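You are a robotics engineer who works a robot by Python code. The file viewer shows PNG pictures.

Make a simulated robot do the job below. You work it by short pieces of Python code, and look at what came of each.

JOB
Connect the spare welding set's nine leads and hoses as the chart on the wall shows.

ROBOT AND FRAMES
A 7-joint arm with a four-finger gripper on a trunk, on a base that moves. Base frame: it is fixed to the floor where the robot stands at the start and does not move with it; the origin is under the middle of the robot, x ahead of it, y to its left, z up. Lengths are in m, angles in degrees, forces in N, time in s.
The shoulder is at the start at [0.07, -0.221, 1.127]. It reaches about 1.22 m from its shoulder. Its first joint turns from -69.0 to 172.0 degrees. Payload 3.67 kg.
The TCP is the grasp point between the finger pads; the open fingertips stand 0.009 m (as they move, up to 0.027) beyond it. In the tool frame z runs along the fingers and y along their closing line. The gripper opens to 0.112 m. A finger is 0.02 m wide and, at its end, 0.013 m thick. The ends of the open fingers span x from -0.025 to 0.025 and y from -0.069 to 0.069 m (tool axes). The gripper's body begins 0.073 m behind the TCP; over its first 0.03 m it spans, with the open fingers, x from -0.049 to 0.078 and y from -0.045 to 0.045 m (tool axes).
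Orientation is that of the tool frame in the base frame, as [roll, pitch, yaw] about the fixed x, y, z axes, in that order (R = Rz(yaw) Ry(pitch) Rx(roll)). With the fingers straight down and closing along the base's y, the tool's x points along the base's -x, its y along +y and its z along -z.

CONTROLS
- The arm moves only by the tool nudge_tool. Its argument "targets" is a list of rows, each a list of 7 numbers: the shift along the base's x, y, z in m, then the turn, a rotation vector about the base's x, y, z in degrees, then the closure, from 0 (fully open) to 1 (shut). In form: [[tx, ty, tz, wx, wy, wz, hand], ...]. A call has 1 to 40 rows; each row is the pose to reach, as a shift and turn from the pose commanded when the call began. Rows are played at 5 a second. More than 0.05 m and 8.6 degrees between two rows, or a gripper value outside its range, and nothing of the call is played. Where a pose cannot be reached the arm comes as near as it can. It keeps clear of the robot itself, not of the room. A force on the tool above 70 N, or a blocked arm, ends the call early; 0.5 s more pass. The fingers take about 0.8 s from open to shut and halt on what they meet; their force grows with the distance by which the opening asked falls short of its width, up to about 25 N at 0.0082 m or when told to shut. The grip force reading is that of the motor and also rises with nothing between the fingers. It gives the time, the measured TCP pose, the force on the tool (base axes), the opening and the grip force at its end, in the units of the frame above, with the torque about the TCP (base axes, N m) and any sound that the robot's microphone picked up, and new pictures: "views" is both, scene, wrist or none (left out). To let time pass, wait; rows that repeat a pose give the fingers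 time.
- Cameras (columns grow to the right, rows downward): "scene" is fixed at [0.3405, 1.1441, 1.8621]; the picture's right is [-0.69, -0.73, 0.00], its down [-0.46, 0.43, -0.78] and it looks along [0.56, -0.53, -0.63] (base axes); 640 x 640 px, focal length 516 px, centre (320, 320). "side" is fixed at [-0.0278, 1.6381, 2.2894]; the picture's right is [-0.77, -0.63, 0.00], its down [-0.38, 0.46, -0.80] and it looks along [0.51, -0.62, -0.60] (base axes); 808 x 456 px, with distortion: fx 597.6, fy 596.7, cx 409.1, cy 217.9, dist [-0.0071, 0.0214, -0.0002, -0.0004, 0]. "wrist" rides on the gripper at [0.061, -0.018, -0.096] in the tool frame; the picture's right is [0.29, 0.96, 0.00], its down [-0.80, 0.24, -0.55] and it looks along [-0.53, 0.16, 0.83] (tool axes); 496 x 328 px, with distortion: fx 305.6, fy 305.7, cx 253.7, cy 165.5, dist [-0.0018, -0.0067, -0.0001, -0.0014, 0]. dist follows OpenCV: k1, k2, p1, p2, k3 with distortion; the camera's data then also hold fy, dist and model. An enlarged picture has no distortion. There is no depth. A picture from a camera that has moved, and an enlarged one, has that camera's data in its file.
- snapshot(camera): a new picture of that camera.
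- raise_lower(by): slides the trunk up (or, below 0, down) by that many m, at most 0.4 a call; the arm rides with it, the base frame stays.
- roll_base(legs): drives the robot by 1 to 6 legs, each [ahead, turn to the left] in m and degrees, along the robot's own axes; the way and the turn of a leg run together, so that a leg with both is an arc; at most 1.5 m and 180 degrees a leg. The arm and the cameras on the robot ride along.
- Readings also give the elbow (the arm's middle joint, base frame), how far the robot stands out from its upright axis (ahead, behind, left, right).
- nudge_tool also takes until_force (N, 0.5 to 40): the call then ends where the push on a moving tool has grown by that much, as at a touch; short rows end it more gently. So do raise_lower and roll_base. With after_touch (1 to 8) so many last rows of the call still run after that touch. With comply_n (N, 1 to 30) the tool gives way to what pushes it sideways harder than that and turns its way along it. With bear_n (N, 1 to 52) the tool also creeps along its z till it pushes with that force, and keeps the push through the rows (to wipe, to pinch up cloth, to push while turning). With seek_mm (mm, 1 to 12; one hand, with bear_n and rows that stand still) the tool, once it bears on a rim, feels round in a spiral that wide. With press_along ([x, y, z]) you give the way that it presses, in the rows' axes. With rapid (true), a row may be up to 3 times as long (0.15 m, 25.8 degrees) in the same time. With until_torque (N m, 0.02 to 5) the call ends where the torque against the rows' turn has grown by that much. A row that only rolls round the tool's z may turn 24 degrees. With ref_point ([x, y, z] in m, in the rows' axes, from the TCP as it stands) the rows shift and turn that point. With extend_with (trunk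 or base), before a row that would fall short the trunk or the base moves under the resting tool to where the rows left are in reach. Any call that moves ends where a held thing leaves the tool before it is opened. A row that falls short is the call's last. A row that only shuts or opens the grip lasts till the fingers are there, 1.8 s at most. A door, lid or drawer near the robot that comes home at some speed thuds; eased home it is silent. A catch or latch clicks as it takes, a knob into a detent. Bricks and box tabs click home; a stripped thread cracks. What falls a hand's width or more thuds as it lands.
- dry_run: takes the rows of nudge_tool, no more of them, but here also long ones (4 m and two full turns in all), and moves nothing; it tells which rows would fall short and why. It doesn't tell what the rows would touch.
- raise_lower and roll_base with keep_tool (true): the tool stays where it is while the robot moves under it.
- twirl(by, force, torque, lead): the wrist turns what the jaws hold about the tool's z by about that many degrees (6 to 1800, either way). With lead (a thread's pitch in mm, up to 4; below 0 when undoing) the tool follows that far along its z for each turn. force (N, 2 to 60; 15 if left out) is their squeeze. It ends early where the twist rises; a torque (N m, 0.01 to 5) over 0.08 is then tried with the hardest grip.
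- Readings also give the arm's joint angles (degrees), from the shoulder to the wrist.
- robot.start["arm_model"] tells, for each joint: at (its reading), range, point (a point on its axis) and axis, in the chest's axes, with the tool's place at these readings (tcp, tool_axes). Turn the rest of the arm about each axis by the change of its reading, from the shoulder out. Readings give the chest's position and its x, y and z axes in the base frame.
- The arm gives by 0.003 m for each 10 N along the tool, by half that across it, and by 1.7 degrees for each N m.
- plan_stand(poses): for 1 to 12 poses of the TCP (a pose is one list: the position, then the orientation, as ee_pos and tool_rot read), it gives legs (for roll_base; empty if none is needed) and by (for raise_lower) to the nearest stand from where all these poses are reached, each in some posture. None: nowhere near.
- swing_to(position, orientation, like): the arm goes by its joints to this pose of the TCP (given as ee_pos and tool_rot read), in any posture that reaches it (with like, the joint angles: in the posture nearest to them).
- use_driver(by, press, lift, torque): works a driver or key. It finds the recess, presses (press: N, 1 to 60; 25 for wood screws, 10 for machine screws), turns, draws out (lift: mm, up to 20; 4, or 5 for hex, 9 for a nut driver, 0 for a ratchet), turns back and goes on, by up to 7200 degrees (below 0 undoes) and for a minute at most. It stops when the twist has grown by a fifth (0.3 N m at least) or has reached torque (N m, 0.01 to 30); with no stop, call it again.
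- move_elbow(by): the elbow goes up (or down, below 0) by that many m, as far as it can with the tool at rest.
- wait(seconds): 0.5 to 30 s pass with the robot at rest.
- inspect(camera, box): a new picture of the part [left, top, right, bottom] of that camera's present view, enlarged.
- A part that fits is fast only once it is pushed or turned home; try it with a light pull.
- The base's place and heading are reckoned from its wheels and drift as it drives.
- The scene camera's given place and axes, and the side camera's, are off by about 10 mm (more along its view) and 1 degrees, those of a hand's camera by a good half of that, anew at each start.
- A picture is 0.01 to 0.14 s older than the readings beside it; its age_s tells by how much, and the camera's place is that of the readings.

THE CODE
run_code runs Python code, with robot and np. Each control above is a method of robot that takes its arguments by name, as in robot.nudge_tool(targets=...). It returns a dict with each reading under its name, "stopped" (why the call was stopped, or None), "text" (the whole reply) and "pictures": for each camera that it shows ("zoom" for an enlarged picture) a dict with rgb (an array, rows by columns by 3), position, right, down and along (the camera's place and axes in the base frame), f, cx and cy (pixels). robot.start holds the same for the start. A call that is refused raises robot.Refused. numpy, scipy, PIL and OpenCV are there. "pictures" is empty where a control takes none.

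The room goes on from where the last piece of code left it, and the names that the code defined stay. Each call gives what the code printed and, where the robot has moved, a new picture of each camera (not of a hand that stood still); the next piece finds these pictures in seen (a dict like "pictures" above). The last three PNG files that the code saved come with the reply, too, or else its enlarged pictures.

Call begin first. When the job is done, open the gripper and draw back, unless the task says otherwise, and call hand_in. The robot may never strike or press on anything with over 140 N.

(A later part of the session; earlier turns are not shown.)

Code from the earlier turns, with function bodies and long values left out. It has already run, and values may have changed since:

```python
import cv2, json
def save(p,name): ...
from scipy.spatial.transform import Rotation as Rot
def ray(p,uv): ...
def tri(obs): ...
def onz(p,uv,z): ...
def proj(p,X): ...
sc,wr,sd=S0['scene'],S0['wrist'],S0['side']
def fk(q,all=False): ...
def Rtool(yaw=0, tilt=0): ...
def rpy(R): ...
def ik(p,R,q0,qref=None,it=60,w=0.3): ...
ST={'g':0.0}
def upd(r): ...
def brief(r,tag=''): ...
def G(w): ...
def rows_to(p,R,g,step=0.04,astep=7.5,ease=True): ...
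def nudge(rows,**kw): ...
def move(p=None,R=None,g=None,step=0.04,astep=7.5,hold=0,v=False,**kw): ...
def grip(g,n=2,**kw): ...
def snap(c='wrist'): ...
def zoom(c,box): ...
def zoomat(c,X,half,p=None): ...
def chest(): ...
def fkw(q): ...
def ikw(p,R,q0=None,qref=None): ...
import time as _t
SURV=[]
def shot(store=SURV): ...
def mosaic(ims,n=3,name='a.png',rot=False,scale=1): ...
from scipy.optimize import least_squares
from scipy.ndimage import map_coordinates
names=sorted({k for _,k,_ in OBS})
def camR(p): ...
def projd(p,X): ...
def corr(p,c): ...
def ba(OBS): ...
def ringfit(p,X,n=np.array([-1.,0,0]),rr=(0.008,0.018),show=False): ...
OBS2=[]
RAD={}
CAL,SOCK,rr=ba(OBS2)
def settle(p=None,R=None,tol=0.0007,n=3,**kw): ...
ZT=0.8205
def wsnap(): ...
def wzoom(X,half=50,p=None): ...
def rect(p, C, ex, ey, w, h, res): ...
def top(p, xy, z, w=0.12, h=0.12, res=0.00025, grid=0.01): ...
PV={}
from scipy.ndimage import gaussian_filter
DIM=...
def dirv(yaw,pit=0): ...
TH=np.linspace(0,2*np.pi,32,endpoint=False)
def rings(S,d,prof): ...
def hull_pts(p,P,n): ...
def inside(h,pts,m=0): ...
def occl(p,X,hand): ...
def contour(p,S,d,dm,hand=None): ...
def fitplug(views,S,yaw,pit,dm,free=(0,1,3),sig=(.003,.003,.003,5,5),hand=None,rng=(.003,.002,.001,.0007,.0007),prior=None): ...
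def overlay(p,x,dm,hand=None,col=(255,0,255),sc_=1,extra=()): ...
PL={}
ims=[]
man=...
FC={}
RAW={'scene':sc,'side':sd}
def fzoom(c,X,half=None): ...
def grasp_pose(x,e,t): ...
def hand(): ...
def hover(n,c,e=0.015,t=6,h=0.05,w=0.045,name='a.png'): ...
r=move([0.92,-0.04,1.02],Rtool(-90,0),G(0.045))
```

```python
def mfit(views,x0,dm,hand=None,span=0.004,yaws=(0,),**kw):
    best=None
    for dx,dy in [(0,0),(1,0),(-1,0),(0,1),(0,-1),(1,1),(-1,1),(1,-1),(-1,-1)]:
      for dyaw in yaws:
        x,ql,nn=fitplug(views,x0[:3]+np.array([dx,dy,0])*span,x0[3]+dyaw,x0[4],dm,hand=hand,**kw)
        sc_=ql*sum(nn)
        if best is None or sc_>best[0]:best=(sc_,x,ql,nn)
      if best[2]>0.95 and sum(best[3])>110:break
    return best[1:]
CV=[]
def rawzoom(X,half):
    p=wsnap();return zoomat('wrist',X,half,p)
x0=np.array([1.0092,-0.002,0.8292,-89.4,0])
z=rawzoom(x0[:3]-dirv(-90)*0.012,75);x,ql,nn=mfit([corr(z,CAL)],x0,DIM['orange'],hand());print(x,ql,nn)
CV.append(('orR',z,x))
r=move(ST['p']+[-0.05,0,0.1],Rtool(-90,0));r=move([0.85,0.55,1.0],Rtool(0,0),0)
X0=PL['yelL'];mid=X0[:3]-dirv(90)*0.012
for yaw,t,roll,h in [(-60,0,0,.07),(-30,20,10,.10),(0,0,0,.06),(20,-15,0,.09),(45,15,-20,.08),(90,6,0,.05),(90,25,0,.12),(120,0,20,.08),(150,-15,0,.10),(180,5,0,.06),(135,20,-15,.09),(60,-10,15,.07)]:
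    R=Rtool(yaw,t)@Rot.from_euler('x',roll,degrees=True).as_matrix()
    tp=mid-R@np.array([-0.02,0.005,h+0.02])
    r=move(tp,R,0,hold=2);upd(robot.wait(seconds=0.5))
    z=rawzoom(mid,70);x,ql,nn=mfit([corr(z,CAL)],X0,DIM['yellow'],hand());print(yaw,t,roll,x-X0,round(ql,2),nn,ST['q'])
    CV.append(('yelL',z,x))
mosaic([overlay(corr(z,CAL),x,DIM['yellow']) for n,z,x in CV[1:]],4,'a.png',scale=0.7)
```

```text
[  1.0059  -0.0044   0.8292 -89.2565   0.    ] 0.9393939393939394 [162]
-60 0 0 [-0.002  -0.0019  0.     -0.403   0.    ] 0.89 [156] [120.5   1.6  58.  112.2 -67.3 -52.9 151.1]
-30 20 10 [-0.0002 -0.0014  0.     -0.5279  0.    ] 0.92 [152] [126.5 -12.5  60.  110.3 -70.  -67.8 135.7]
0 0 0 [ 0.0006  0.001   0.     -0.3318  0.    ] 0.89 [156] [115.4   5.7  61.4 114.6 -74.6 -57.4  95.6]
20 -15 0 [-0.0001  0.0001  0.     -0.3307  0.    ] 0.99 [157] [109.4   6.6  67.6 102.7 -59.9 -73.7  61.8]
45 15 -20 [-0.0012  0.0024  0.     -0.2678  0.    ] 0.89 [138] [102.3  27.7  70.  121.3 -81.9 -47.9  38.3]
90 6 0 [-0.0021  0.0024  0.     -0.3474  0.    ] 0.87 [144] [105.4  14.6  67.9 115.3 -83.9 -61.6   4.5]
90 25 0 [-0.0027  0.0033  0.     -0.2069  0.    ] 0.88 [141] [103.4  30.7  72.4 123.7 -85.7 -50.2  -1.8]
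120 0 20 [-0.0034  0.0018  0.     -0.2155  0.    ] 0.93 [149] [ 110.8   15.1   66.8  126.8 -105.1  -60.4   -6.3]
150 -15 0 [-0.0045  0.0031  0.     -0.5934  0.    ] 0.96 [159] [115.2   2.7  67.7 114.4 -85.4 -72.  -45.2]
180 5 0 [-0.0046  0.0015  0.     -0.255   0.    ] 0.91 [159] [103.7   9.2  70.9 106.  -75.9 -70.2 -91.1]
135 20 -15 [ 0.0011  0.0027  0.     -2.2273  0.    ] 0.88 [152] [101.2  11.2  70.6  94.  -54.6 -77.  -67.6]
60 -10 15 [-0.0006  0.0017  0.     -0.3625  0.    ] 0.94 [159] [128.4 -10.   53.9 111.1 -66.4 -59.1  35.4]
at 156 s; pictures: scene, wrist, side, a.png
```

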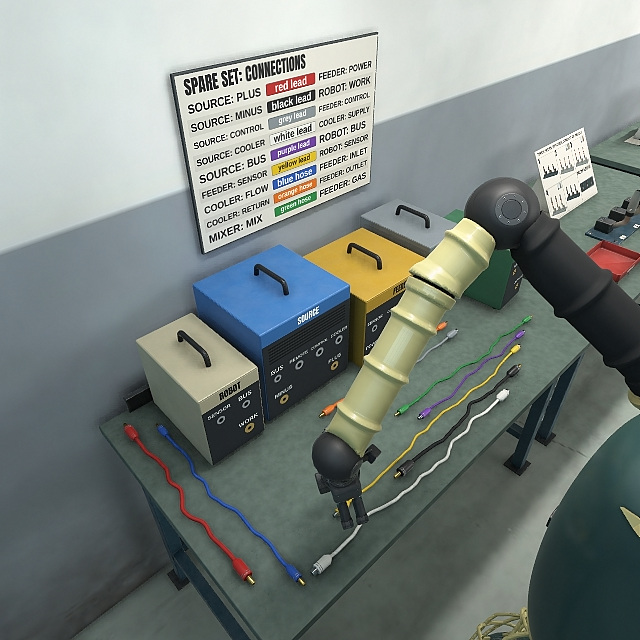

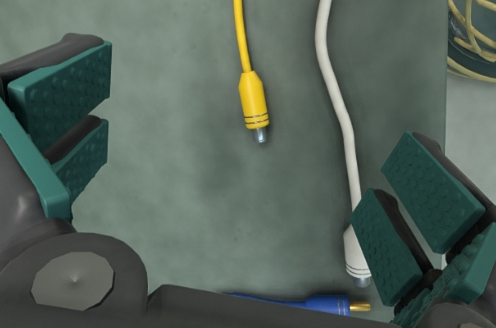

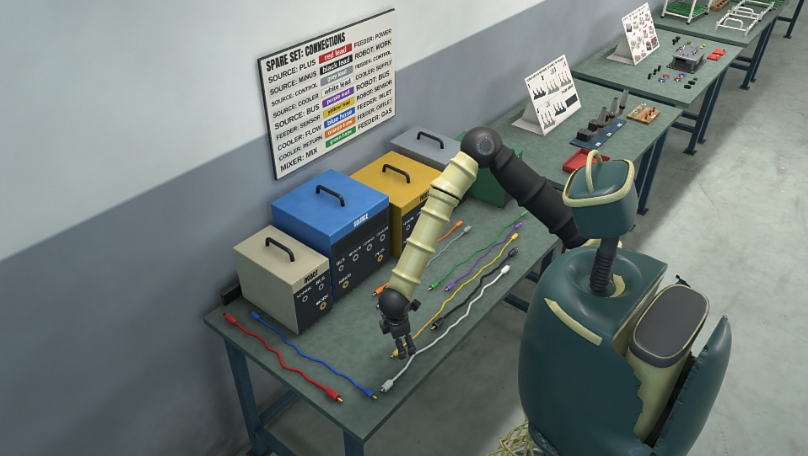

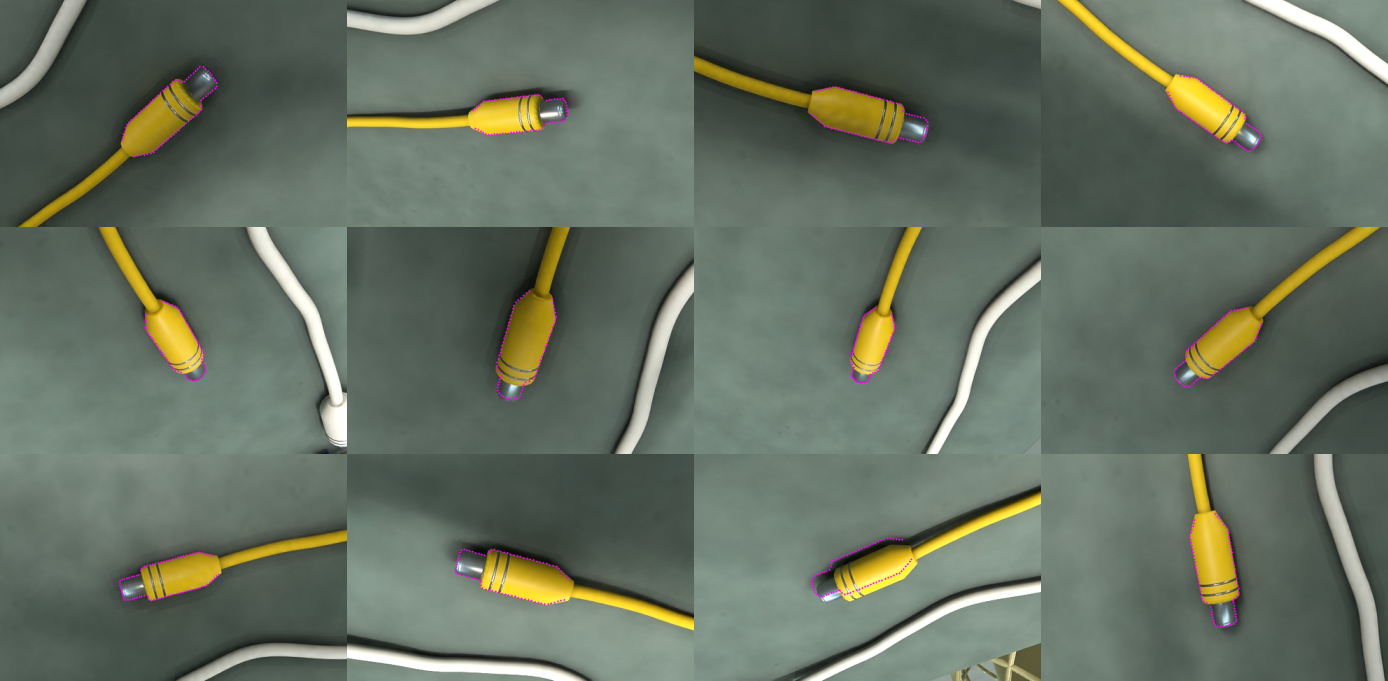

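```python
def like(rgb,c):
    hsv=cv2.cvtColor(rgb.astype(np.float32)/255,cv2.COLOR_RGB2HSV);h,s,v=hsv[...,0],hsv[...,1],hsv[...,2];f=rgb.astype(float)
    def hd(h0,w): return np.clip(1.5-np.abs((h-h0+180)%360-180)/w,0,1)
    ss=lambda a:np.clip((s-a)/0.15,0,1)
    if c=='white':return np.clip((v-0.45)/0.15,0,1)*np.clip((0.2-s)/0.06,0,1)*np.clip((f[...,0]-f[...,1]+10)/4,0,1)
    if c=='grey':return np.clip((f[...,2]-f[...,1]+3)/4,0,1)*np.clip((0.3-s)/0.1,0,1)*np.clip((v-0.2)/0.08,0,1)
    if c=='black':return np.clip((0.45-v)/0.1,0,1)*np.clip((f[...,0]-f[...,1]+4)/3,0,1)*np.clip((0.4-s)/0.1,0,1)
    h0,w,a={'yellow':(48,12,.4),'orange':(22,12,.4),'red':(358,12,.4),'blue':(220,14,.4),'green':(135,18,.35),'purple':(275,18,.3),'gold':(46,16,.3)}[c]
    return hd(h0,w)*ss(a)
GOLD={'red','black','blue','orange','green'}
def fitplug(views,S,yaw,pit,dm,free=(0,1,3),sig=(.003,.003,.003,5,5),hand=None,rng=(.004,.0025,.0015,.001,.0007,.0007),prior=None,col=None):
    x0=np.r_[S,yaw,pit].astype(float);x=x0.copy();free=list(free);sig=np.array(sig)
    labs=[gaussian_filter(np.sqrt(p['rgb'].astype(float))*16,(0.7,0.7,0)) for p in views]
    LK=[(gaussian_filter(like(p['rgb'],col),0.7),gaussian_filter(like(p['rgb'],'gold'),0.7)) if col else None for p in views]
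    def frame(x): return Rot.from_euler('ZY',[x[3],-x[4]],degrees=True).as_matrix()
    for rg in rng:
        S=x[:3].copy();d=dirv(x[3],x[4]);data=[]
        for p,I,lk in zip(views,labs,LK):
            pts,nn,X=contour(p,S,d,dm,hand);ppm=p['f']/((S-p['position'])@p['along']);H,W=I.shape[:2]
            if len(pts)==0: continue
            ss=np.arange(-rg*ppm,rg*ppm+.01,0.25)
            def samp(I,o):
                U=pts[:,None,:]+(ss[None,:,None]+o)*nn[:,None,:]
                if I.ndim==2:return map_coordinates(I,[U[...,1],U[...,0]],order=1,mode='nearest')
                return np.stack([map_coordinates(I[...,c],[U[...,1],U[...,0]],order=1,mode='nearest') for c in range(3)],-1)
            df=samp(I,1.0)-samp(I,-1.0);gm=np.linalg.norm(df,axis=2)+1.5*np.linalg.norm(df-df.mean(2,keepdims=True),axis=2)
            if col:
                body=((X-S)@d<0.0005)[:,None];o=max(1.5,0.0005*ppm)
                wb=0.1+0.9*samp(lk[0],-o)*(1-0.9*samp(lk[0],o))
                wp=0.3+0.7*samp(lk[1],-o)*(1-0.7*samp(lk[1],o)) if col in GOLD else 0.5
                gm=gm*np.where(body,wb,wp)
            j=(gm*np.exp(-0.5*(ss/(rg*ppm))**2)).argmax(1);s=gm[np.arange(len(j)),j]
            ok=(j>0)&(j<len(ss)-1)&(s>4)&(pts[:,0]>3)&(pts[:,0]<W-3)&(pts[:,1]>3)&(pts[:,1]<H-3)
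            data.append((p,((X-S)@frame(x))[ok],(pts+ss[j][:,None]*nn)[ok],nn[ok],np.minimum(s[ok]/25,1),ppm))
        def res(v):
            y=x.copy();y[free]=v;F=frame(y)
            o=[(np.sum((projd(p,Xl@F.T+y[:3])-T)*nn,1)/ppm/max(0.0003,rg/4)*w) for p,Xl,T,nn,w,ppm in data if len(T)]
            o.append((y-x0)[free]/sig[free]*2)
            if prior:o.append(prior(y))
            return np.concatenate(o)
        s=least_squares(res,x[free],loss='cauchy',x_scale=sig[free]);x[free]=s.x
    W_=np.concatenate([t[4] for t in data]);good=np.abs(s.fun[:len(W_)])<W_*1.3
    return x,float((good*W_).sum()/max(W_.sum(),1e-6)),[int(t[4].sum()) for t in data]
POBS=[]
for n,z,x in CV+[('yelL',None,None),('orR',None,None)]:
    c='yellow' if n=='yelL' else 'orange'
    if z is None:
        zc=PV[n];Rz=camR(zc)@Rot.from_rotvec(CAL[3:]).as_matrix().T;z=dict(zc);z['position']=zc['position']-Rz@CAL[:3];z['right'],z['down'],z['along']=Rz.T
    zc=corr(z,CAL);x0=X0 if n=='yelL' else np.array([1.0075,-0.003,0.8292,-89.4,0])
    x,ql,nn=mfit([zc],x0,DIM[c],col=c);print(n,x,round(ql,2),nn)
    POBS.append((n,z,projd(zc,[x[:3]+dirv(x[3])*0.008,x[:3]-dirv(x[3])*0.03])))
def ba2():
    ims=[SURV[i] for i in range(len(SURV))]+[o[1] for o in POBS];N=len(ims);ns=len(names)
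    pn=['yelL','orR']
    def res(x):
        c=x[:6];S=x[6:6+3*ns].reshape(-1,3);Pq=x[6+3*ns:6+3*ns+8].reshape(2,4);E=x[6+3*ns+8:].reshape(N,6);o=[]
        ps=[]
        for i,p in enumerate(ims):
            q=corr(p,c);Re=Rot.from_rotvec(E[i,3:]).as_matrix();piv=q['position']+np.array([0,0,0.1])
            q['position']=piv+Re@(q['position']-piv)+E[i,:3];q['right'],q['down'],q['along']=(Re@camR(q)).T;ps.append(q)
        for i,k,uv in OBS2:o.append((projd(ps[i],S[names.index(k)])[0]-uv)/0.12)
        for j,(n,z,uv) in enumerate(POBS):
            a=Pq[pn.index(n)];d=dirv(np.degrees(a[3]));o.append((projd(ps[len(SURV)+j],[a[:3]+d*0.008,a[:3]-d*0.03])-uv).ravel()/0.7)
        o+= [E[:,:3].ravel()/0.0004,E[:,3:].ravel()/0.0015,c[:3]/0.006,c[3:]/0.01]
        return np.concatenate(o)
    x0=np.r_[CAL,np.concatenate([SOCK[k] for k in names]),X0[:3],np.radians(91),1.0075,-0.003,0.829,np.radians(-89),np.zeros(6*N)]
    s=least_squares(res,x0,loss='soft_l1',x_scale=0.001,max_nfev=25)
    x=s.x;cov=np.linalg.inv(s.jac.T@s.jac);E=x[6+3*ns+8:].reshape(N,6)
    print('cal',x[:3]*1000,np.degrees(x[3:6]),'sd',np.sqrt(np.diag(cov))[:6]*1000,'E',E.std(0)*1000,'res',s.fun.std());print(x[6+3*ns:6+3*ns+8])
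    return x[:6],dict(zip(names,x[6:6+3*ns].reshape(-1,3)))
t0=_t.time();CAL2,SOCK2=ba2();print(_t.time()-t0)
for k in names:print(k,SOCK2[k],SOCK2[k]-SOCK[k])
```

```text
orR [  1.0059  -0.0044   0.8292 -89.261    0.    ] 0.95 [159]
yelL [ 0.7786  0.6955  0.8285 90.8818  0.    ] 0.97 [133]
yelL [ 0.7803  0.6963  0.8285 90.608   0.    ] 0.93 [136]
yelL [ 0.781   0.6981  0.8285 91.1257  0.    ] 0.95 [120]
yelL [ 0.7805  0.6975  0.8285 91.0096  0.    ] 0.94 [132]
yelL [ 0.7793  0.6997  0.8285 90.9856  0.    ] 0.92 [128]
yelL [ 0.7784  0.7001  0.8285 90.9897  0.    ] 0.92 [117]
yelL [ 0.7778  0.7008  0.8285 91.0833  0.    ] 0.92 [129]
yelL [ 0.7771  0.6993  0.8285 91.0924  0.    ] 0.97 [126]
yelL [ 0.7761  0.7006  0.8285 90.7981  0.    ] 0.97 [135]
yelL [ 0.776   0.6989  0.8285 91.1278  0.    ] 0.92 [143]
yelL [ 0.7768  0.7003  0.8285 90.2927  0.    ] 0.82 [144]
yelL [ 0.78    0.6988  0.8285 90.987   0.    ] 0.96 [135]
yelL [ 0.7805  0.6973  0.8285 91.0973  0.    ] 0.87 [132]
orR [  1.0091  -0.002    0.8292 -89.3365   0.    ] 0.98 [168]
cal [ 1.257   1.4913 -3.4484] [-0.3462  0.0025 -0.1998] sd [0.3141 0.5483 0.5461 1.4073 1.0512 0.807 ] E [0.2287 0.1959 0.4201 0.9258 0.7452 0.5205] res 0.47390641375732
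[ 0.7781  0.698   0.8274  1.5853  1.0067 -0.002   0.828  -1.5605]
25.544804573059082
C_FLOW [ 1.0748 -0.0146  0.8756] [-0.0013  0.0003 -0.0018]
C_RETURN [ 1.0746 -0.0995  0.8755] [-0.0003  0.     -0.0027]
C_SUPPLY [ 1.0749 -0.0144  0.9607] [-0.0013  0.0004 -0.002 ]
F_CONTROL [1.0434 0.2135 0.9606] [-0.0008  0.0002 -0.0018]
F_GAS [1.0426 0.0985 0.9606] [-0.0009  0.0003 -0.0022]
F_INLET [1.0431 0.1733 0.8755] [-0.001   0.0002 -0.0016]
F_OUTLET [1.0425 0.0984 0.8756] [-0.0009  0.0003 -0.0021]
F_POWER [1.0438 0.2935 0.8753] [-0.001  -0.0001 -0.0021]
F_SENSOR [1.0438 0.2936 0.9604] [-0.0011 -0.0001 -0.002 ]
M_ARGON [ 0.931  -0.2869  0.8754] [-0.0002  0.0002 -0.0023]
M_MIX [ 0.9259 -0.2274  0.9602] [-0.0002  0.0003 -0.0023]
R_BUS [1.0649 0.7134 0.9606] [-0.0004  0.0004 -0.0021]
R_SENSOR [1.0651 0.7834 0.9606] [-0.0001  0.0006 -0.002 ]
R_WORK [1.0649 0.7133 0.8755] [-0.0006  0.0003 -0.002 ]
S_BUS [1.0779 0.6076 0.9606] [-0.0009  0.0004 -0.0021]
S_CONTROL [1.0775 0.4674 0.9605] [-0.0011  0.0001 -0.0025]
S_COOLER [1.077  0.3974 0.9606] [-0.0011 -0.0001 -0.0026]
S_MINUS [1.0779 0.5925 0.8753] [-0.001   0.0004 -0.0019]
S_PLUS [1.0771 0.4123 0.8755] [-0.0008 -0.0002 -0.0026]
S_REMOTE [1.0778 0.5375 0.9605] [-0.0008  0.0003 -0.0026]
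at 156 s; pictures: none, as the robot has not moved
```

```python
def uncorr(zc,c):
    Rz=camR(zc)@Rot.from_rotvec(c[3:]).as_matrix().T;z=dict(zc);z['position']=zc['position']-Rz@c[:3];z['right'],z['down'],z['along']=Rz.T;return z
PV={k:corr(uncorr(v,CAL),CAL2) for k,v in PV.items()};CAL=CAL2;SOCK=SOCK2;ZT=0.8197
COL={'grey':'grey','yel':'yellow','red':'red','wh':'white','blk':'black','grn':'green','pur':'purple','or':'orange','blue':'blue'}
PL['orR']=np.array([1.0067,-0.002,0.8284,-89.4,0])
for n in PL:
    c=COL[n[:-1]];v={'redN':'red','purL':'grnL','orL':'greyL','blueN':'whL'}.get(n,n);PL[n][2]=ZT+DIM[c][0]
    x,ql,nn=mfit([PV[v]],PL[n]+[-0.0015,0,0,0,0],DIM[c],col=c,span=0.002);print(n,x,round(ql,2),nn);PL[n]=x
r=move(ST['p']+[0,0,0.1],Rtool(0,0));r=move([0.76,-0.15,1.1],Rtool(0,0),0,hold=2);brief(r)
NRM={k:-dirv(4.7 if k[0]=='M' else -0.25) for k in names}
for c in man:
    O=[]
    for k in names:
        z=fzoom(c,SOCK[k]);X,rad,e=ringfit(z,SOCK[k]+[0.001,0,0.002],NRM[k])
        if e<0.0005 and abs(rad-np.mean(RAD[k]))<0.0012:O.append((k,z,SOCK[k],projd(z,X)[0]))
    for n in PL:
        col=COL[n[:-1]];z=fzoom(c,PL[n][:3]);x,ql,nn=fitplug([z],PL[n][:3]+[0.002,0,0.001],PL[n][3],0,DIM[col],free=(0,1),sig=(.01,.01,.01,5,5),rng=(.004,.003,.002,.001,.001),col=col)
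        if ql>0.7 and nn[0]>50:O.append((n,z,PL[n][:3],projd(z,x[:3])[0]))
    s=least_squares(lambda x:np.concatenate([(projd(corr(z,x),X)[0]-uv)/z['f']*np.linalg.norm(X-z['position'])*1000 for k,z,X,uv in O]+[x[:3]/0.05]),np.zeros(6),x_scale=0.01,loss='soft_l1')
    R1=Rot.from_rotvec(FC[c][3:]);FC[c]=np.r_[FC[c][:3]+R1.apply(s.x[:3]),(R1*Rot.from_rotvec(s.x[3:])).as_rotvec()]
    print('\n',c,FC[c],{o[0]:tuple(np.round(e,1).tolist()) for o,e in zip(O,s.fun[:-3].reshape(-1,2))})
def grasp_pose(x,e,t):
    d=dirv(x[3]);tr=np.radians(t)
    p=x[:3]-d*(0.025*np.cos(tr)+0.024*np.sin(tr)+e);p[2]=0.8205+0.027*np.cos(tr)+0.025*np.sin(tr)
    return p,Rtool(x[3],t)
def hover(n,e=0.015,t=6,h=0.05,w=0.045,name='a.png'):
    c=COL[n[:-1]];p,R=grasp_pose(PL[n],e,t)
    r=settle(p+[0,0,h],R,g=G(w),n=1);upd(robot.wait(seconds=0.5))
    mid=PL[n][:3]-dirv(PL[n][3])*0.012
    z=wzoom(mid,75);s=fzoom('scene',mid)
    x,ql,nn=mfit([z],PL[n],DIM[c],hand=hand(),col=c,span=0.003);print('fit',x,'change',x-PL[n],round(ql,2),nn,'q',ST['q'])
    PL[n]=x;mosaic([overlay(z,x,DIM[c],hand(),sc_=1.3),overlay(s,x,DIM[c],hand())[110:530,60:580]],2,name)
    return x
r=move([0.92,-0.04,1.02],Rtool(-90,0),G(0.045))
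x=hover('orR',e=-0.026,t=0)
```

```text
greyL [ 0.9535  0.5634  0.8302 90.8349  0.    ] 0.98 [99]
yelL [ 0.7782  0.6978  0.8277 91.0201  0.    ] 0.85 [133]
redN [  0.7998   0.923    0.8307 179.6262   0.    ] 0.96 [161]
whL [ 0.7185  0.8153  0.8302 90.071   0.    ] 0.97 [127]
blkL [ 0.7501  0.5229  0.8307 89.1716  0.    ] 0.97 [136]
grnL [ 0.8702  0.3807  0.8277 86.8919  0.    ] 0.97 [165]
purL [ 0.822   0.3488  0.8277 89.373   0.    ] 1.0 [131]
orL [ 1.0035  0.5252  0.8284 90.1353  0.    ] 0.97 [167]
blueN [  0.7294   0.8527   0.8284 180.7697   0.    ] 0.97 [152]
whR [  0.7162   0.1192   0.8302 -90.4797   0.    ] 0.95 [136]
blkR [  0.7442   0.0126   0.8307 -90.2629   0.    ] 0.92 [119]
orR [  1.0067  -0.0017   0.8284 -89.4863   0.    ] 0.98 [168]
yelR [  0.7916  -0.073    0.8277 -88.9125   0.    ] 0.94 [140]
purR [  0.8169  -0.1422   0.8277 -90.4229   0.    ] 0.97 [134]
grnR [  0.8387  -0.2264   0.8277 -93.1159   0.    ] 0.99 [165]
 t 163.9 p [0.7608, -0.1459, 1.0998] rot [-180.0, 0.2, -179.7] F [-0.5, 0.0, 0.1] T [0.02, 0.05, -0.02] w 0.112 gf 0.0 q [162.5, 89.2, 34.3, 105.1, -85.1, -106.0, 13.4]  {'mean force': [0.11, -0.1, -0.01], "joints allow a turn about the tool's z of": [160.0, -180.0]}

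 scene [-0.0013 -0.0023  0.0096  0.0071 -0.0098  0.006 ] {'C_FLOW': (0.8, 0.2), 'C_RETURN': (0.6, 0.3), 'C_SUPPLY': (0.4, 0.0), 'F_CONTROL': (0.1, -0.2), 'F_GAS': (0.4, -0.1), 'F_INLET': (0.5, 0.0), 'F_OUTLET': (0.7, 0.0), 'F_POWER': (0.2, -0.0), 'F_SENSOR': (-0.1, -0.2), 'M_ARGON': (0.1, 0.0), 'M_MIX': (-0.4, -0.2), 'R_BUS': (-0.1, -0.0), 'R_SENSOR': (0.0, 0.0), 'R_WORK': (0.1, 0.2), 'S_BUS': (-0.0, -0.1), 'S_CONTROL': (-0.0, -0.2), 'S_COOLER': (0.1, -0.1), 'S_MINUS': (0.2, 0.1), 'S_PLUS': (0.3, 0.1), 'S_REMOTE': (-0.1, -0.1), 'greyL': (-0.9, 0.3), 'yelL': (0.2, -0.1), 'redN': (0.2, 0.5), 'whL': (-0.0, -0.1), 'blkL': (-1.0, -0.4), 'grnL': (0.1, -0.0), 'purL': (0.4, -0.0), 'orL': (-0.8, 0.2), 'blueN': (-0.3, 0.3), 'whR': (-0.3, -0.5), 'blkR': (0.3, -0.3), 'orR': (-1.2, 0.6), 'yelR': (-0.9, -0.1), 'purR': (-0.9, -0.1), 'grnR': (0.1, 0.1)}

 side [-0.0104  0.0066  0.0092  0.0023  0.0167  0.0009] {'C_FLOW': (0.6, 0.1), 'C_RETURN': (0.6, 0.2), 'C_SUPPLY': (0.3, -0.1), 'F_CONTROL': (-0.1, -0.2), 'F_GAS': (0.4, -0.3), 'F_INLET': (0.6, 0.1), 'F_OUTLET': (0.7, -0.1), 'F_POWER': (0.3, 0.1), 'F_SENSOR': (-0.3, -0.2), 'M_ARGON': (0.2, 0.1), 'M_MIX': (-0.3, -0.2), 'R_BUS': (-0.0, 0.0), 'R_SENSOR': (-0.1, -0.1), 'R_WORK': (0.2, 0.2), 'S_BUS': (-0.0, -0.2), 'S_CONTROL': (-0.0, -0.1), 'S_COOLER': (-0.1, -0.2), 'S_MINUS': (0.2, 0.2), 'S_PLUS': (0.1, -0.0), 'S_REMOTE': (-0.2, -0.2), 'greyL': (-0.7, 0.5), 'yelL': (0.2, -0.1), 'redN': (0.5, 0.3), 'whL': (0.0, -0.2), 'blkL': (-1.0, -0.2), 'grnL': (0.1, 0.1), 'purL': (0.5, -0.0), 'orL': (-0.9, 0.4), 'blueN': (0.0, 0.3), 'whR': (-0.2, -0.3), 'orR': (-1.1, 0.6), 'yelR': (-0.6, -0.1), 'purR': (-0.7, -0.0), 'grnR': (0.1, 0.0)}
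fit [  1.0055  -0.0019   0.8284 -89.3917   0.    ] change [-0.0012 -0.0002  0.      0.0947  0.    ] 0.93 [162] q [119.2  52.4  37.9  85.4 -68.3 -64.9 107.3]
at 171 s; pictures: scene, wrist, side, a.png
```

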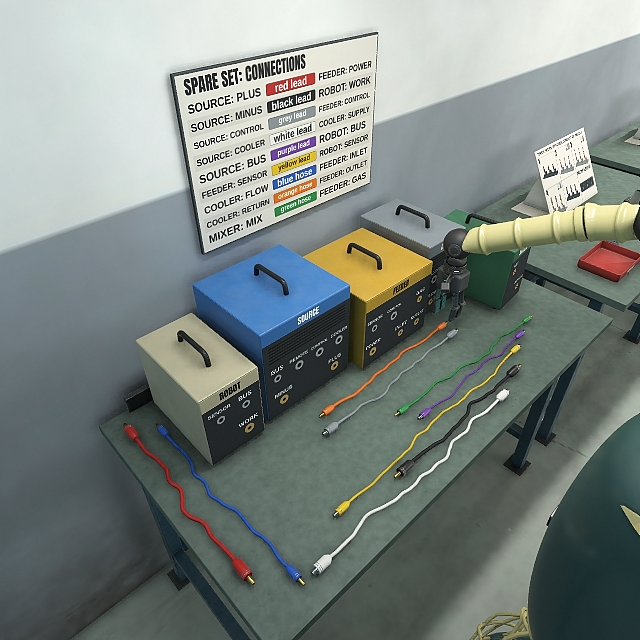

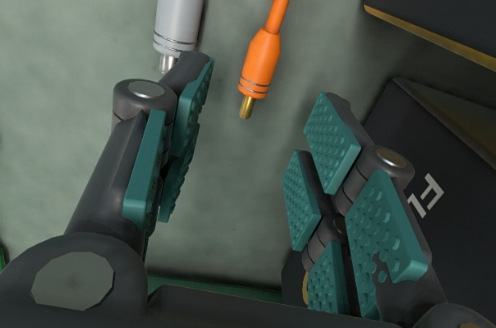

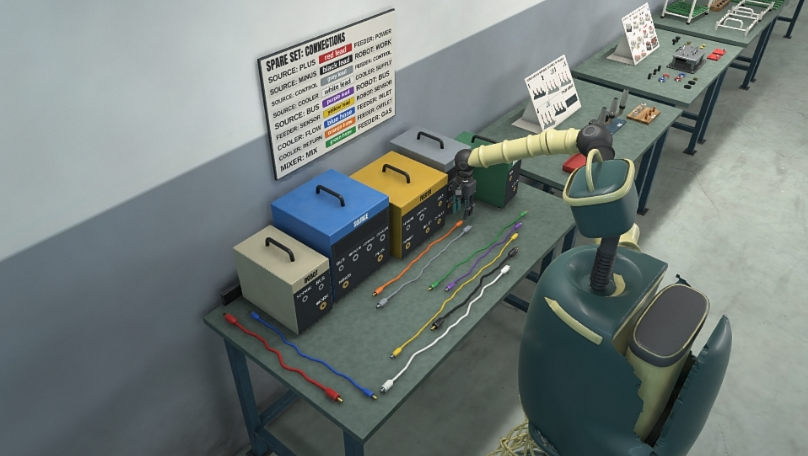

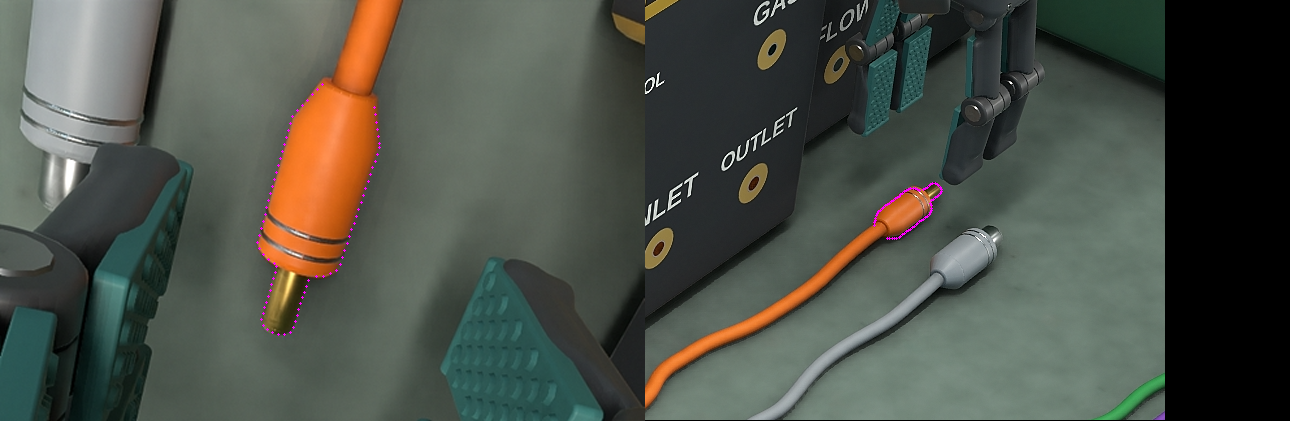

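```python
def b2(r,tag=''):
    print(tag,'p',r['ee_pos'],'rot',r['tool_rot'],'F',r.get('mean force',r['force']),'T',r['torque'],'w',r['grip_width'],'gf',r['gripper_force'],('STOP:'+str(r['stopped'])[:70]) if r['stopped'] else '',{k:v for k,v in r.items() if k not in robot.start and not k.startswith(('joints allow','stopped in','mean force'))} or '')
def brief(r,tag=''): b2(r,tag);print('   q',r['joint angles'],'elbow',r['elbow'])
def rel(d,g=None,step=0.04,hold=0,**kw):
    d=np.array(d,float);n=int(max(1,np.ceil(np.linalg.norm(d)/step)));g=ST['g'] if g is None else g
    rows=[[*(d*k/n),0,0,0,g] for k in range(1,n+1)]
    return nudge(rows+[rows[-1]]*hold,**kw)
def down(n,e=0.015,t=6,w=None,lat=0.0):
    c=COL[n[:-1]];w=w or 2*DIM[c][0]+0.013
    p,R=grasp_pose(PL[n],e,t);p=p+R[:,1]*lat
    r=grip(G(w),2)
    r=settle(p+[0,0,0.026],R,step=0.015,n=2)
    r=move(p+[0,0,0.006],R,step=0.004,until_force=3,hold=1)
    if r['stopped']:return r
    if np.linalg.norm((ST['p']-p)[:2])>0.001: r=settle(p+[0,0,0.006],R,n=2)
    r=rel([0,0,-0.009],step=0.0012,until_force=2.0);b2(r,'touch')
    r=upd(robot.wait(seconds=0.5));b2(r,'rest');print('off',ST['p']-p)
    return r
def close():
    r=grip(1.0,1);r=grip(1.0,3);b2(r,'closed');return r
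r=down('orR',e=-0.026,t=0)
r=rel([0,0,0.001]);r=close()
a=snap('wrist');s=fzoom('scene',ST['p'])
r=rel([0,0,0.004],hold=1);r=rel([-0.005,-0.055,0],step=0.01,hold=2);b2(r,'dragged')
mosaic([cv2.resize(a['rgb'],None,fx=1.3,fy=1.3),s['rgb'][110:530,60:580]],2,'a.png')
```

```text
touch p [1.0052, -0.0023, 0.8484] rot [-179.9, 0.1, 90.9] F [-1.2, 0.4, -0.9] T [-0.02, -0.02, -0.02] w 0.0307 gf 0.1 STOP:stopped in row 7: the force on the tool changed by as much as was aske 
rest p [1.0052, -0.0024, 0.8484] rot [-179.9, 0.1, 90.9] F [0.07, 0.27, 0.17] T [-0.01, -0.01, -0.01] w 0.0307 gf 0.1  
off [-0.0003  0.0005  0.0009]
closed p [1.0055, -0.0026, 0.8489] rot [-179.8, 0.1, 90.9] F [-0.11, 0.31, -0.11] T [-0.01, 0.0, 0.02] w 0.0169 gf 24.5  
dragged p [0.9996, -0.0566, 0.854] rot [-179.8, 0.1, 90.9] F [0.26, -0.35, -0.48] T [-0.05, -0.01, 0.0] w 0.0169 gf 24.8
at 184 s; pictures: scene, wrist, side, a.png
```

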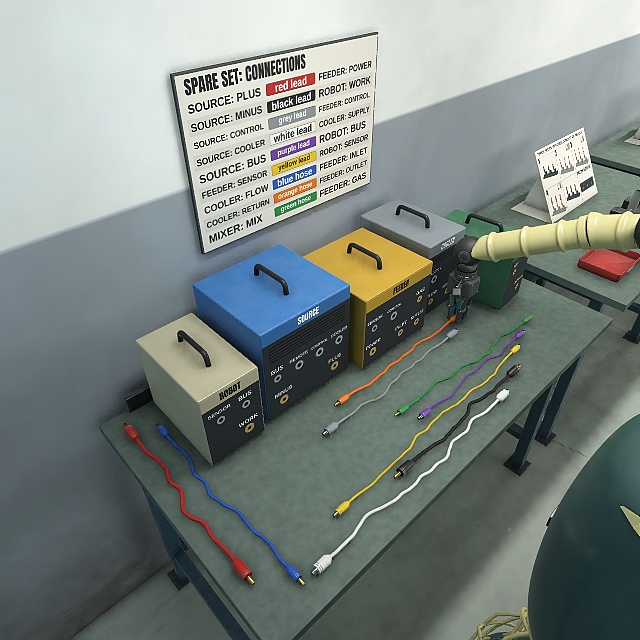

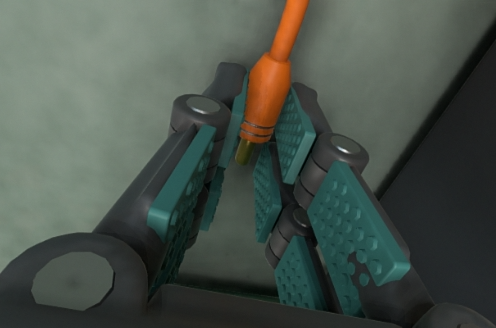

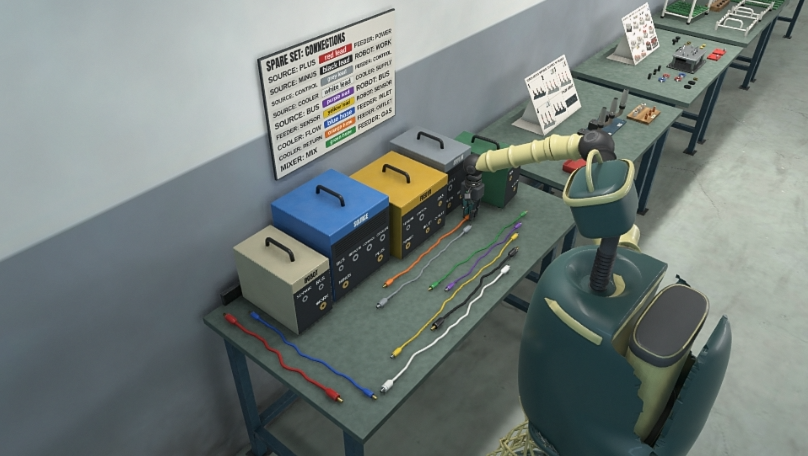

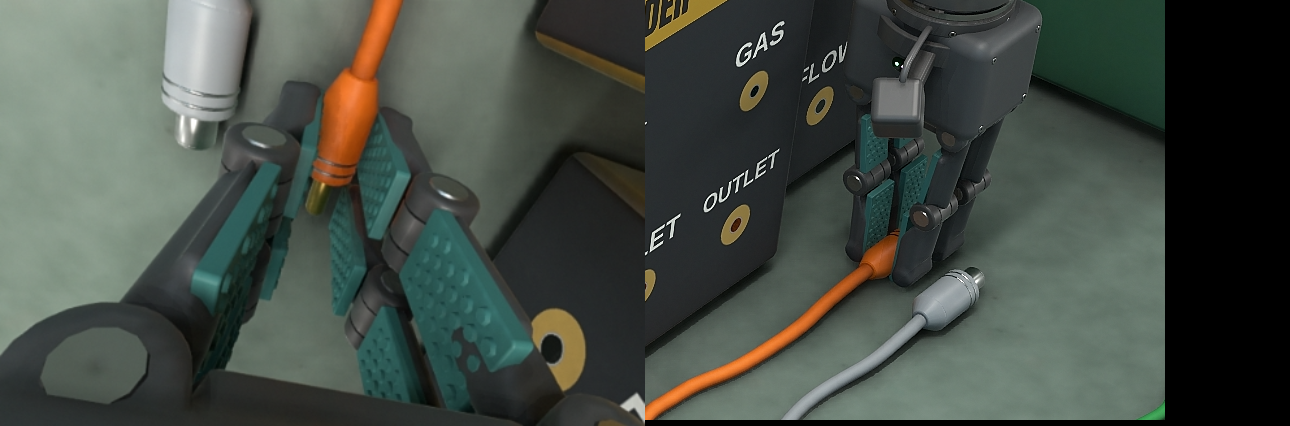

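```python
r=rel([0.007,-0.008,-0.004],step=0.005,hold=1);p_rel=ST['p'].copy()
r=grip(G(0.032),2);r=rel([0,0,0.05],step=0.02)
PL['orR'][:2]+= (p_rel-np.array([1.0055,-0.0026,0]))[:2]
x=hover('orR')
r=down('orR')
r=close()
def inhand(n):
    x=PL[n];ST['Sl']=ST['R'].T@(x[:3]-ST['p']);ST['dl']=ST['R'].T@dirv(x[3],x[4]);ST['col']=COL[n[:-1]]
    print('local',ST['Sl'],ST['dl']);ST['Sl'][1]=0;ST['dl'][1]=0;ST['dl']/=np.linalg.norm(ST['dl'])
def held():
    d=ST['R']@ST['dl'];return np.r_[ST['p']+ST['R']@ST['Sl'],np.degrees(np.arctan2(d[1],d[0])),np.degrees(np.arcsin(d[2]))]
inhand('orR')
r=rel([0,0,0.03],step=0.01,hold=2);b2(r)
x=held();z=wzoom(x[:3],60);s=fzoom('scene',x[:3])
mosaic([overlay(z,x,DIM['orange'],hand(),sc_=1.3),overlay(s,x,DIM['orange'],hand())[110:530,60:580]],2,'b.png')
```

```text
fit [  1.0069  -0.0658   0.8284 -88.2395   0.    ] change [-0.0018 -0.0009  0.      1.1521  0.    ] 0.93 [149] q [121.6  50.7  34.2  85.8 -72.4 -65.1 109.1]
touch p [1.0043, -0.0238, 0.8511] rot [179.7, 6.2, 91.8] F [-0.2, 0.8, 0.4] T [0.02, -0.02, -0.01] w 0.0305 gf 0.1 STOP:stopped in row 6: the force on the tool changed by as much as was aske 
rest p [1.0043, -0.0239, 0.8512] rot [179.7, 6.2, 91.8] F [-0.45, 0.28, 0.04] T [0.03, 0.02, 0.0] w 0.0305 gf 0.0  
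off [-0.0013 -0.0005  0.0012]
closed p [1.0047, -0.0227, 0.8503] rot [-179.9, 6.3, 91.8] F [-0.35, -0.07, 0.45] T [0.0, -0.01, 0.0] w 0.0171 gf 24.9  
local [-0.0405  0.0008  0.0265] [-0.994  -0.0005  0.1097]
 p [1.003, -0.0239, 0.8794] rot [-179.9, 6.3, 91.8] F [-0.52, -0.03, -0.7] T [-0.02, 0.0, 0.0] w 0.0171 gf 24.9
at 200 s; pictures: scene, wrist, side, a.png, b.png
```

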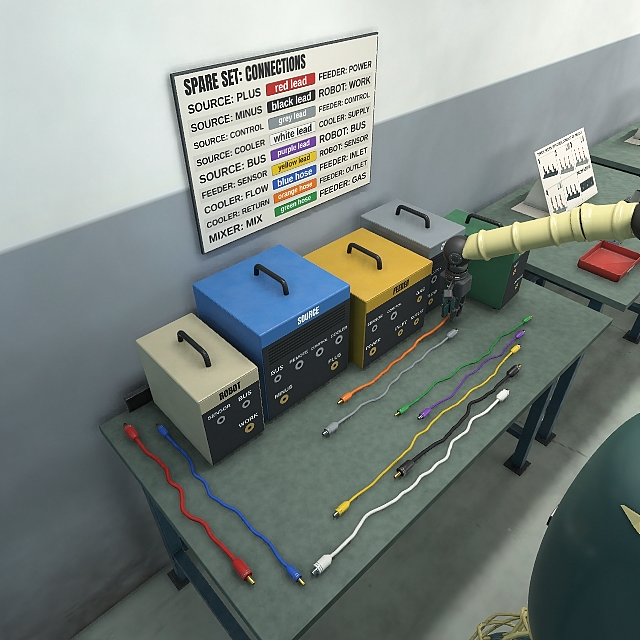

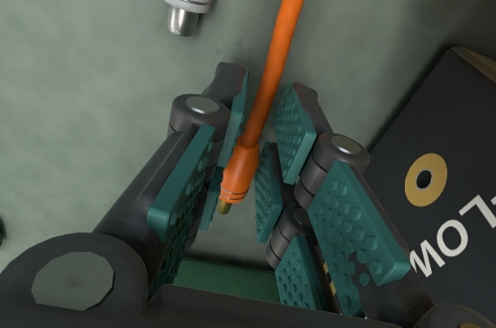

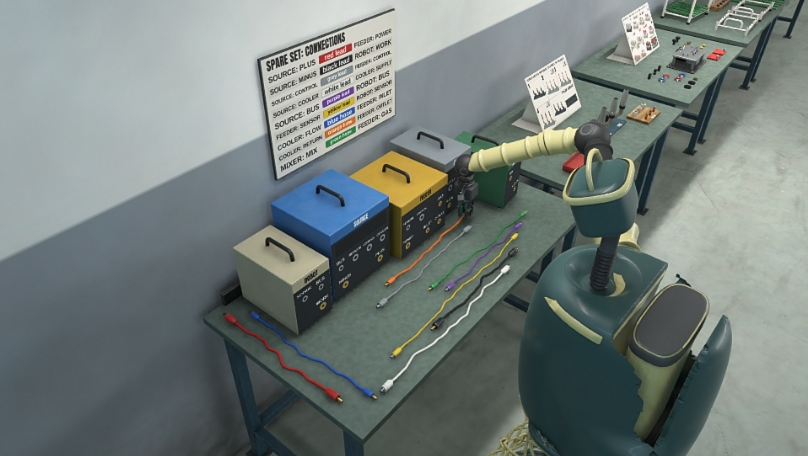

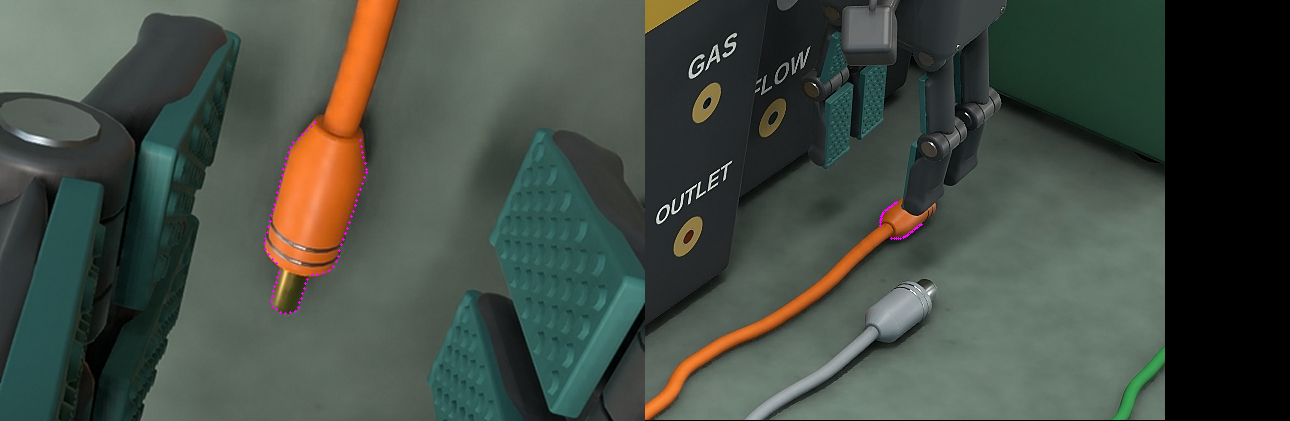

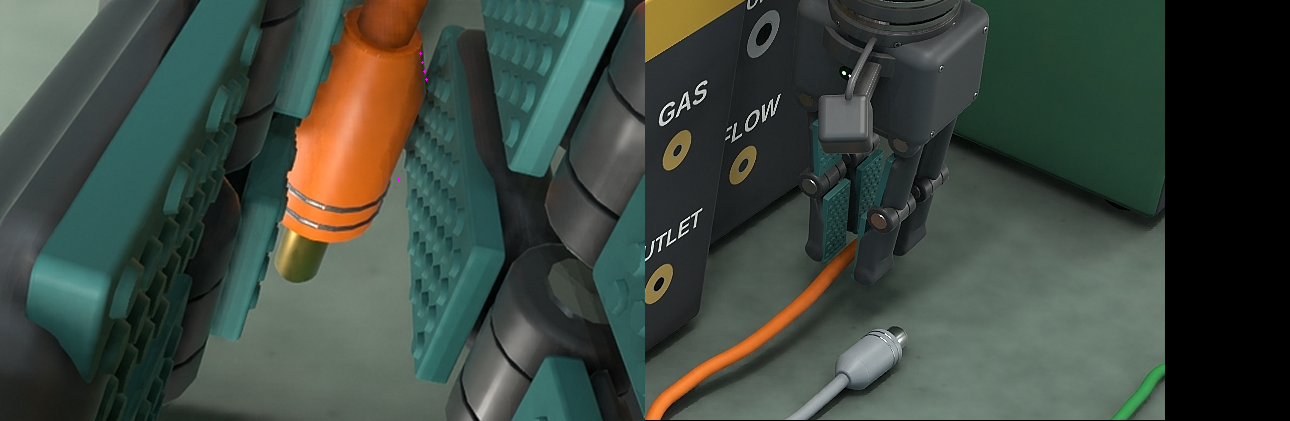

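```python
def occl(p,X,hand):
    if hand is None:return np.zeros(len(X),bool)
    tp,Rt,w=hand;o=(X-tp)@Rt;c=(p['position']-tp)@Rt;d=c-o;out=np.zeros(len(X),bool)
    B=[([-.025,w/2+.0007,-.005],[.025,w/2+.014,.0275]),([-.026,w/2+.003,-.018],[.026,w/2+.019,-.003]),([-.025,w/2+.005,-.073],[.025,w/2+.022,-.018])]
    for sy in (1,-1):
      for lo,hi in B:
        a=np.array(lo)*[1,sy,1];b=np.array(hi)*[1,sy,1]
        t1=(a-o)/d;t2=(b-o)/d;tn=np.minimum(t1,t2).max(1);tf=np.maximum(t1,t2).min(1);out|=(tf>np.maximum(tn,0))&(tn<1)
    return out
RR={k:float(np.median(RAD[k])) for k in names};RR['M_MIX']=RR['M_ARGON']=0.0111
def ringpts(k,rad=None,X=None):
    n=NRM[k];e1=np.cross([0,0,1],n);e1/=np.linalg.norm(e1);th=np.linspace(0,2*np.pi,48,endpoint=False)
    return (SOCK[k] if X is None else X)+(rad or RR[k])*(np.outer(np.cos(th),e1)+np.outer(np.sin(th),[0,0,1]))
def ringfix(p,k,hand=None,x=None,dm=None):
    # shift camera so that the ring is seen where SOCK says
    n=NRM[k];e1=np.cross([0,0,1],n);e1/=np.linalg.norm(e1);e2=np.array([0,0,1.]);X=SOCK[k].copy()
    g=gaussian_filter(p['rgb'].astype(float)[...,:2].mean(2),0.7);th=np.linspace(0,2*np.pi,90,endpoint=False);D=np.outer(np.cos(th),e1)+np.outer(np.sin(th),e2)
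    gold=k in('R_WORK','S_MINUS','S_PLUS','F_POWER','F_INLET','F_OUTLET','F_GAS','C_FLOW','C_RETURN','M_MIX')
    f=p['rgb'].astype(float);mx=f.max(2);lk=like(p['rgb'],'gold') if gold else np.clip((0.16-(mx-f.min(2))/np.maximum(mx,1))/0.05,0,1)
    for rg in(0.003,0.002,0.001,0.0008):
        rs=RR[k]+np.arange(-rg,rg,0.00005);P=X+D[:,None,:]*rs[None,:,None]
        def S_(I,o):
            uv=projd(p,(P+D[:,None,:]*o).reshape(-1,3));return map_coordinates(I,[uv[:,1],uv[:,0]],order=1,mode='nearest').reshape(len(th),-1)
        dI=(S_(g,-0.0004)-S_(g,0.0004))*(0.2+0.8*S_(lk,-0.0008));j=dI.argmax(1);s=dI.max(1)
        P0=X+D*RR[k];ok=(s>10)&(j>0)&(j<len(rs)-1)&~occl(p,P0,hand)
        if x is not None:
            d=dirv(x[3],x[4]);uv=projd(p,P0)
            for prof in([(0,dm[0]),(-dm[2],dm[0])],[(0,dm[3]),(dm[4],dm[3])]): ok&=~inside(hull_pts(p,rings(x[:3],d,prof),4)[3],uv,3)
        if ok.sum()<15:return p,None,0
        xy=np.c_[rs[j]*np.cos(th),rs[j]*np.sin(th)][ok]
        ff=least_squares(lambda a:np.linalg.norm(xy-a,axis=1)-RR[k],[0,0],loss='cauchy',f_scale=max(0.0002,rg/5),x_scale=0.001)
        X=X+ff.x[0]*e1+ff.x[1]*e2
    q=dict(p);q['position']=p['position']+SOCK[k]-X
    return q,X-SOCK[k],int((np.abs(ff.fun)<0.0003).sum())
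def tool_for(S,d,roll=0):
    # tool pose that puts the held plug's shoulder at S along d
    yaw=np.degrees(np.arctan2(d[1],d[0]));t=np.degrees(np.arctan2(ST['dl'][2],-ST['dl'][0]))+np.degrees(np.arcsin(d[2]))
    R=Rtool(yaw-np.degrees(np.arcsin(ST['dl'][1])),t);R=Rot.from_rotvec(np.array(d)*roll,degrees=True).as_matrix()@R
    return np.array(S)-R@ST['Sl'],R
def pre(k,gap):
    d=-NRM[k];return tool_for(SOCK[k]-d*(gap+DIM[ST['col']][4]),d,ST.get('roll',0))
def measure(k,name='a.png',cams=('scene','side'),update=True,show=True):
    c=ST['col'];dm=DIM[c];upd(robot.wait(seconds=0.5));x0=held();H=hand();d0=dirv(x0[3],x0[4])
    mid=(x0[:3]+SOCK[k])/2-d0*0.008
    V=[wzoom(mid,62)]+[fzoom(cc,mid) for cc in cams];V2=[];sh=[]
    for v in V:
        q,s,n=ringfix(v,k,H,x0,dm);V2.append(q);sh.append(s);print('  ring',None if s is None else (s*1000).round(1),n,end=';')
    def prior(y):
        d=dirv(y[3],y[4]);g=(y[:3]-d*0.02-H[0])@H[1]
        return np.array([g[1]/0.0007,(d@H[1])[1]/0.02])*2
    best=None
    for dz,dp in[(0,0),(0.003,5),(-0.003,-5),(0.007,11),(-0.007,-11)]:
        x,ql,nn=fitplug(V2,x0[:3]+[0,0,dz],x0[3],x0[4]+dp,dm,free=(0,1,2,3,4),sig=(.003,.002,.004,2,6),hand=H,prior=prior,col=c,rng=(.003,.002,.0012,.0008,.0006))
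        if best is None or ql*sum(nn)>best[0]:best=(ql*sum(nn),x,ql,nn)
        if ql>0.85:break
    _,x,ql,nn=best;d=dirv(x[3],x[4]);n=-NRM[k];tip=x[:3]+d*dm[4];e=tip-SOCK[k];e1=np.cross([0,0,1],n)
    print('\n  plug',x,'vs held',(x-x0).round(4),'q',round(ql,2),nn,'| tip gap %.1f side %.1f up %.1f mm'%(-e@n*1000,e@e1*1000,e[2]*1000),'yaw %.1f pitch %.1f'%(x[3]-np.degrees(np.arctan2(n[1],n[0])),x[4]))
    if update: ST['Sl']=H[1].T@(x[:3]-H[0]);ST['dl']=H[1].T@d;print('  local',ST['Sl'],ST['dl'])
    if show:
        ims=[overlay(V2[0],x,dm,H,sc_=1.3,extra=[ringpts(k)[::2]])]
        for v in V2[1:2]:
            u,w_=projd(v,mid)[0].astype(int);im=overlay(v,x,dm,H,sc_=2,extra=[ringpts(k)[::2]]);u=int(np.clip(2*u,260,im.shape[1]-260));w_=int(np.clip(2*w_,210,im.shape[0]-210));ims.append(im[w_-210:w_+210,u-260:u+260])
        mosaic(ims,2,name)
    ST['V']=V2
    return x
r=move([0.95,-0.03,0.92],step=0.02)
r=move([0.93,0.06,0.92],Rtool(0,6),step=0.02)
p,R=pre('F_OUTLET',0.012);r=settle(p,R,step=0.015);brief(r)
x=measure('F_OUTLET')
```

```text
p [0.9718, 0.0989, 0.8974] rot [-179.8, 6.5, 179.9] F [0.0, -0.9, -0.9] T [-0.02, -0.02, -0.02] w 0.0171 gf 24.6  
   q [121.9, 53.6, 39.2, 101.2, -79.5, -58.6, 35.6] elbow [0.5657, -0.1102, 1.3238]
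  ring [0.  0.7 1.2] 45;  ring [0.  1.5 1.1] 55;  ring [0.  1.4 0.5] 39;
  plug [ 1.0126  0.0974  0.8764 -0.2728 -1.3635] vs held [-0.0021 -0.0012  0.0007 -0.1508 -1.5635] q 0.97 [71, 58, 55] | tip gap 13.9 side -1.1 up 0.4 mm yaw -0.0 pitch -1.4
  local [-0.0385 -0.0013  0.0256] [-0.9906 -0.0025  0.1368]
at 207 s; pictures: scene, wrist, side, a.png
```

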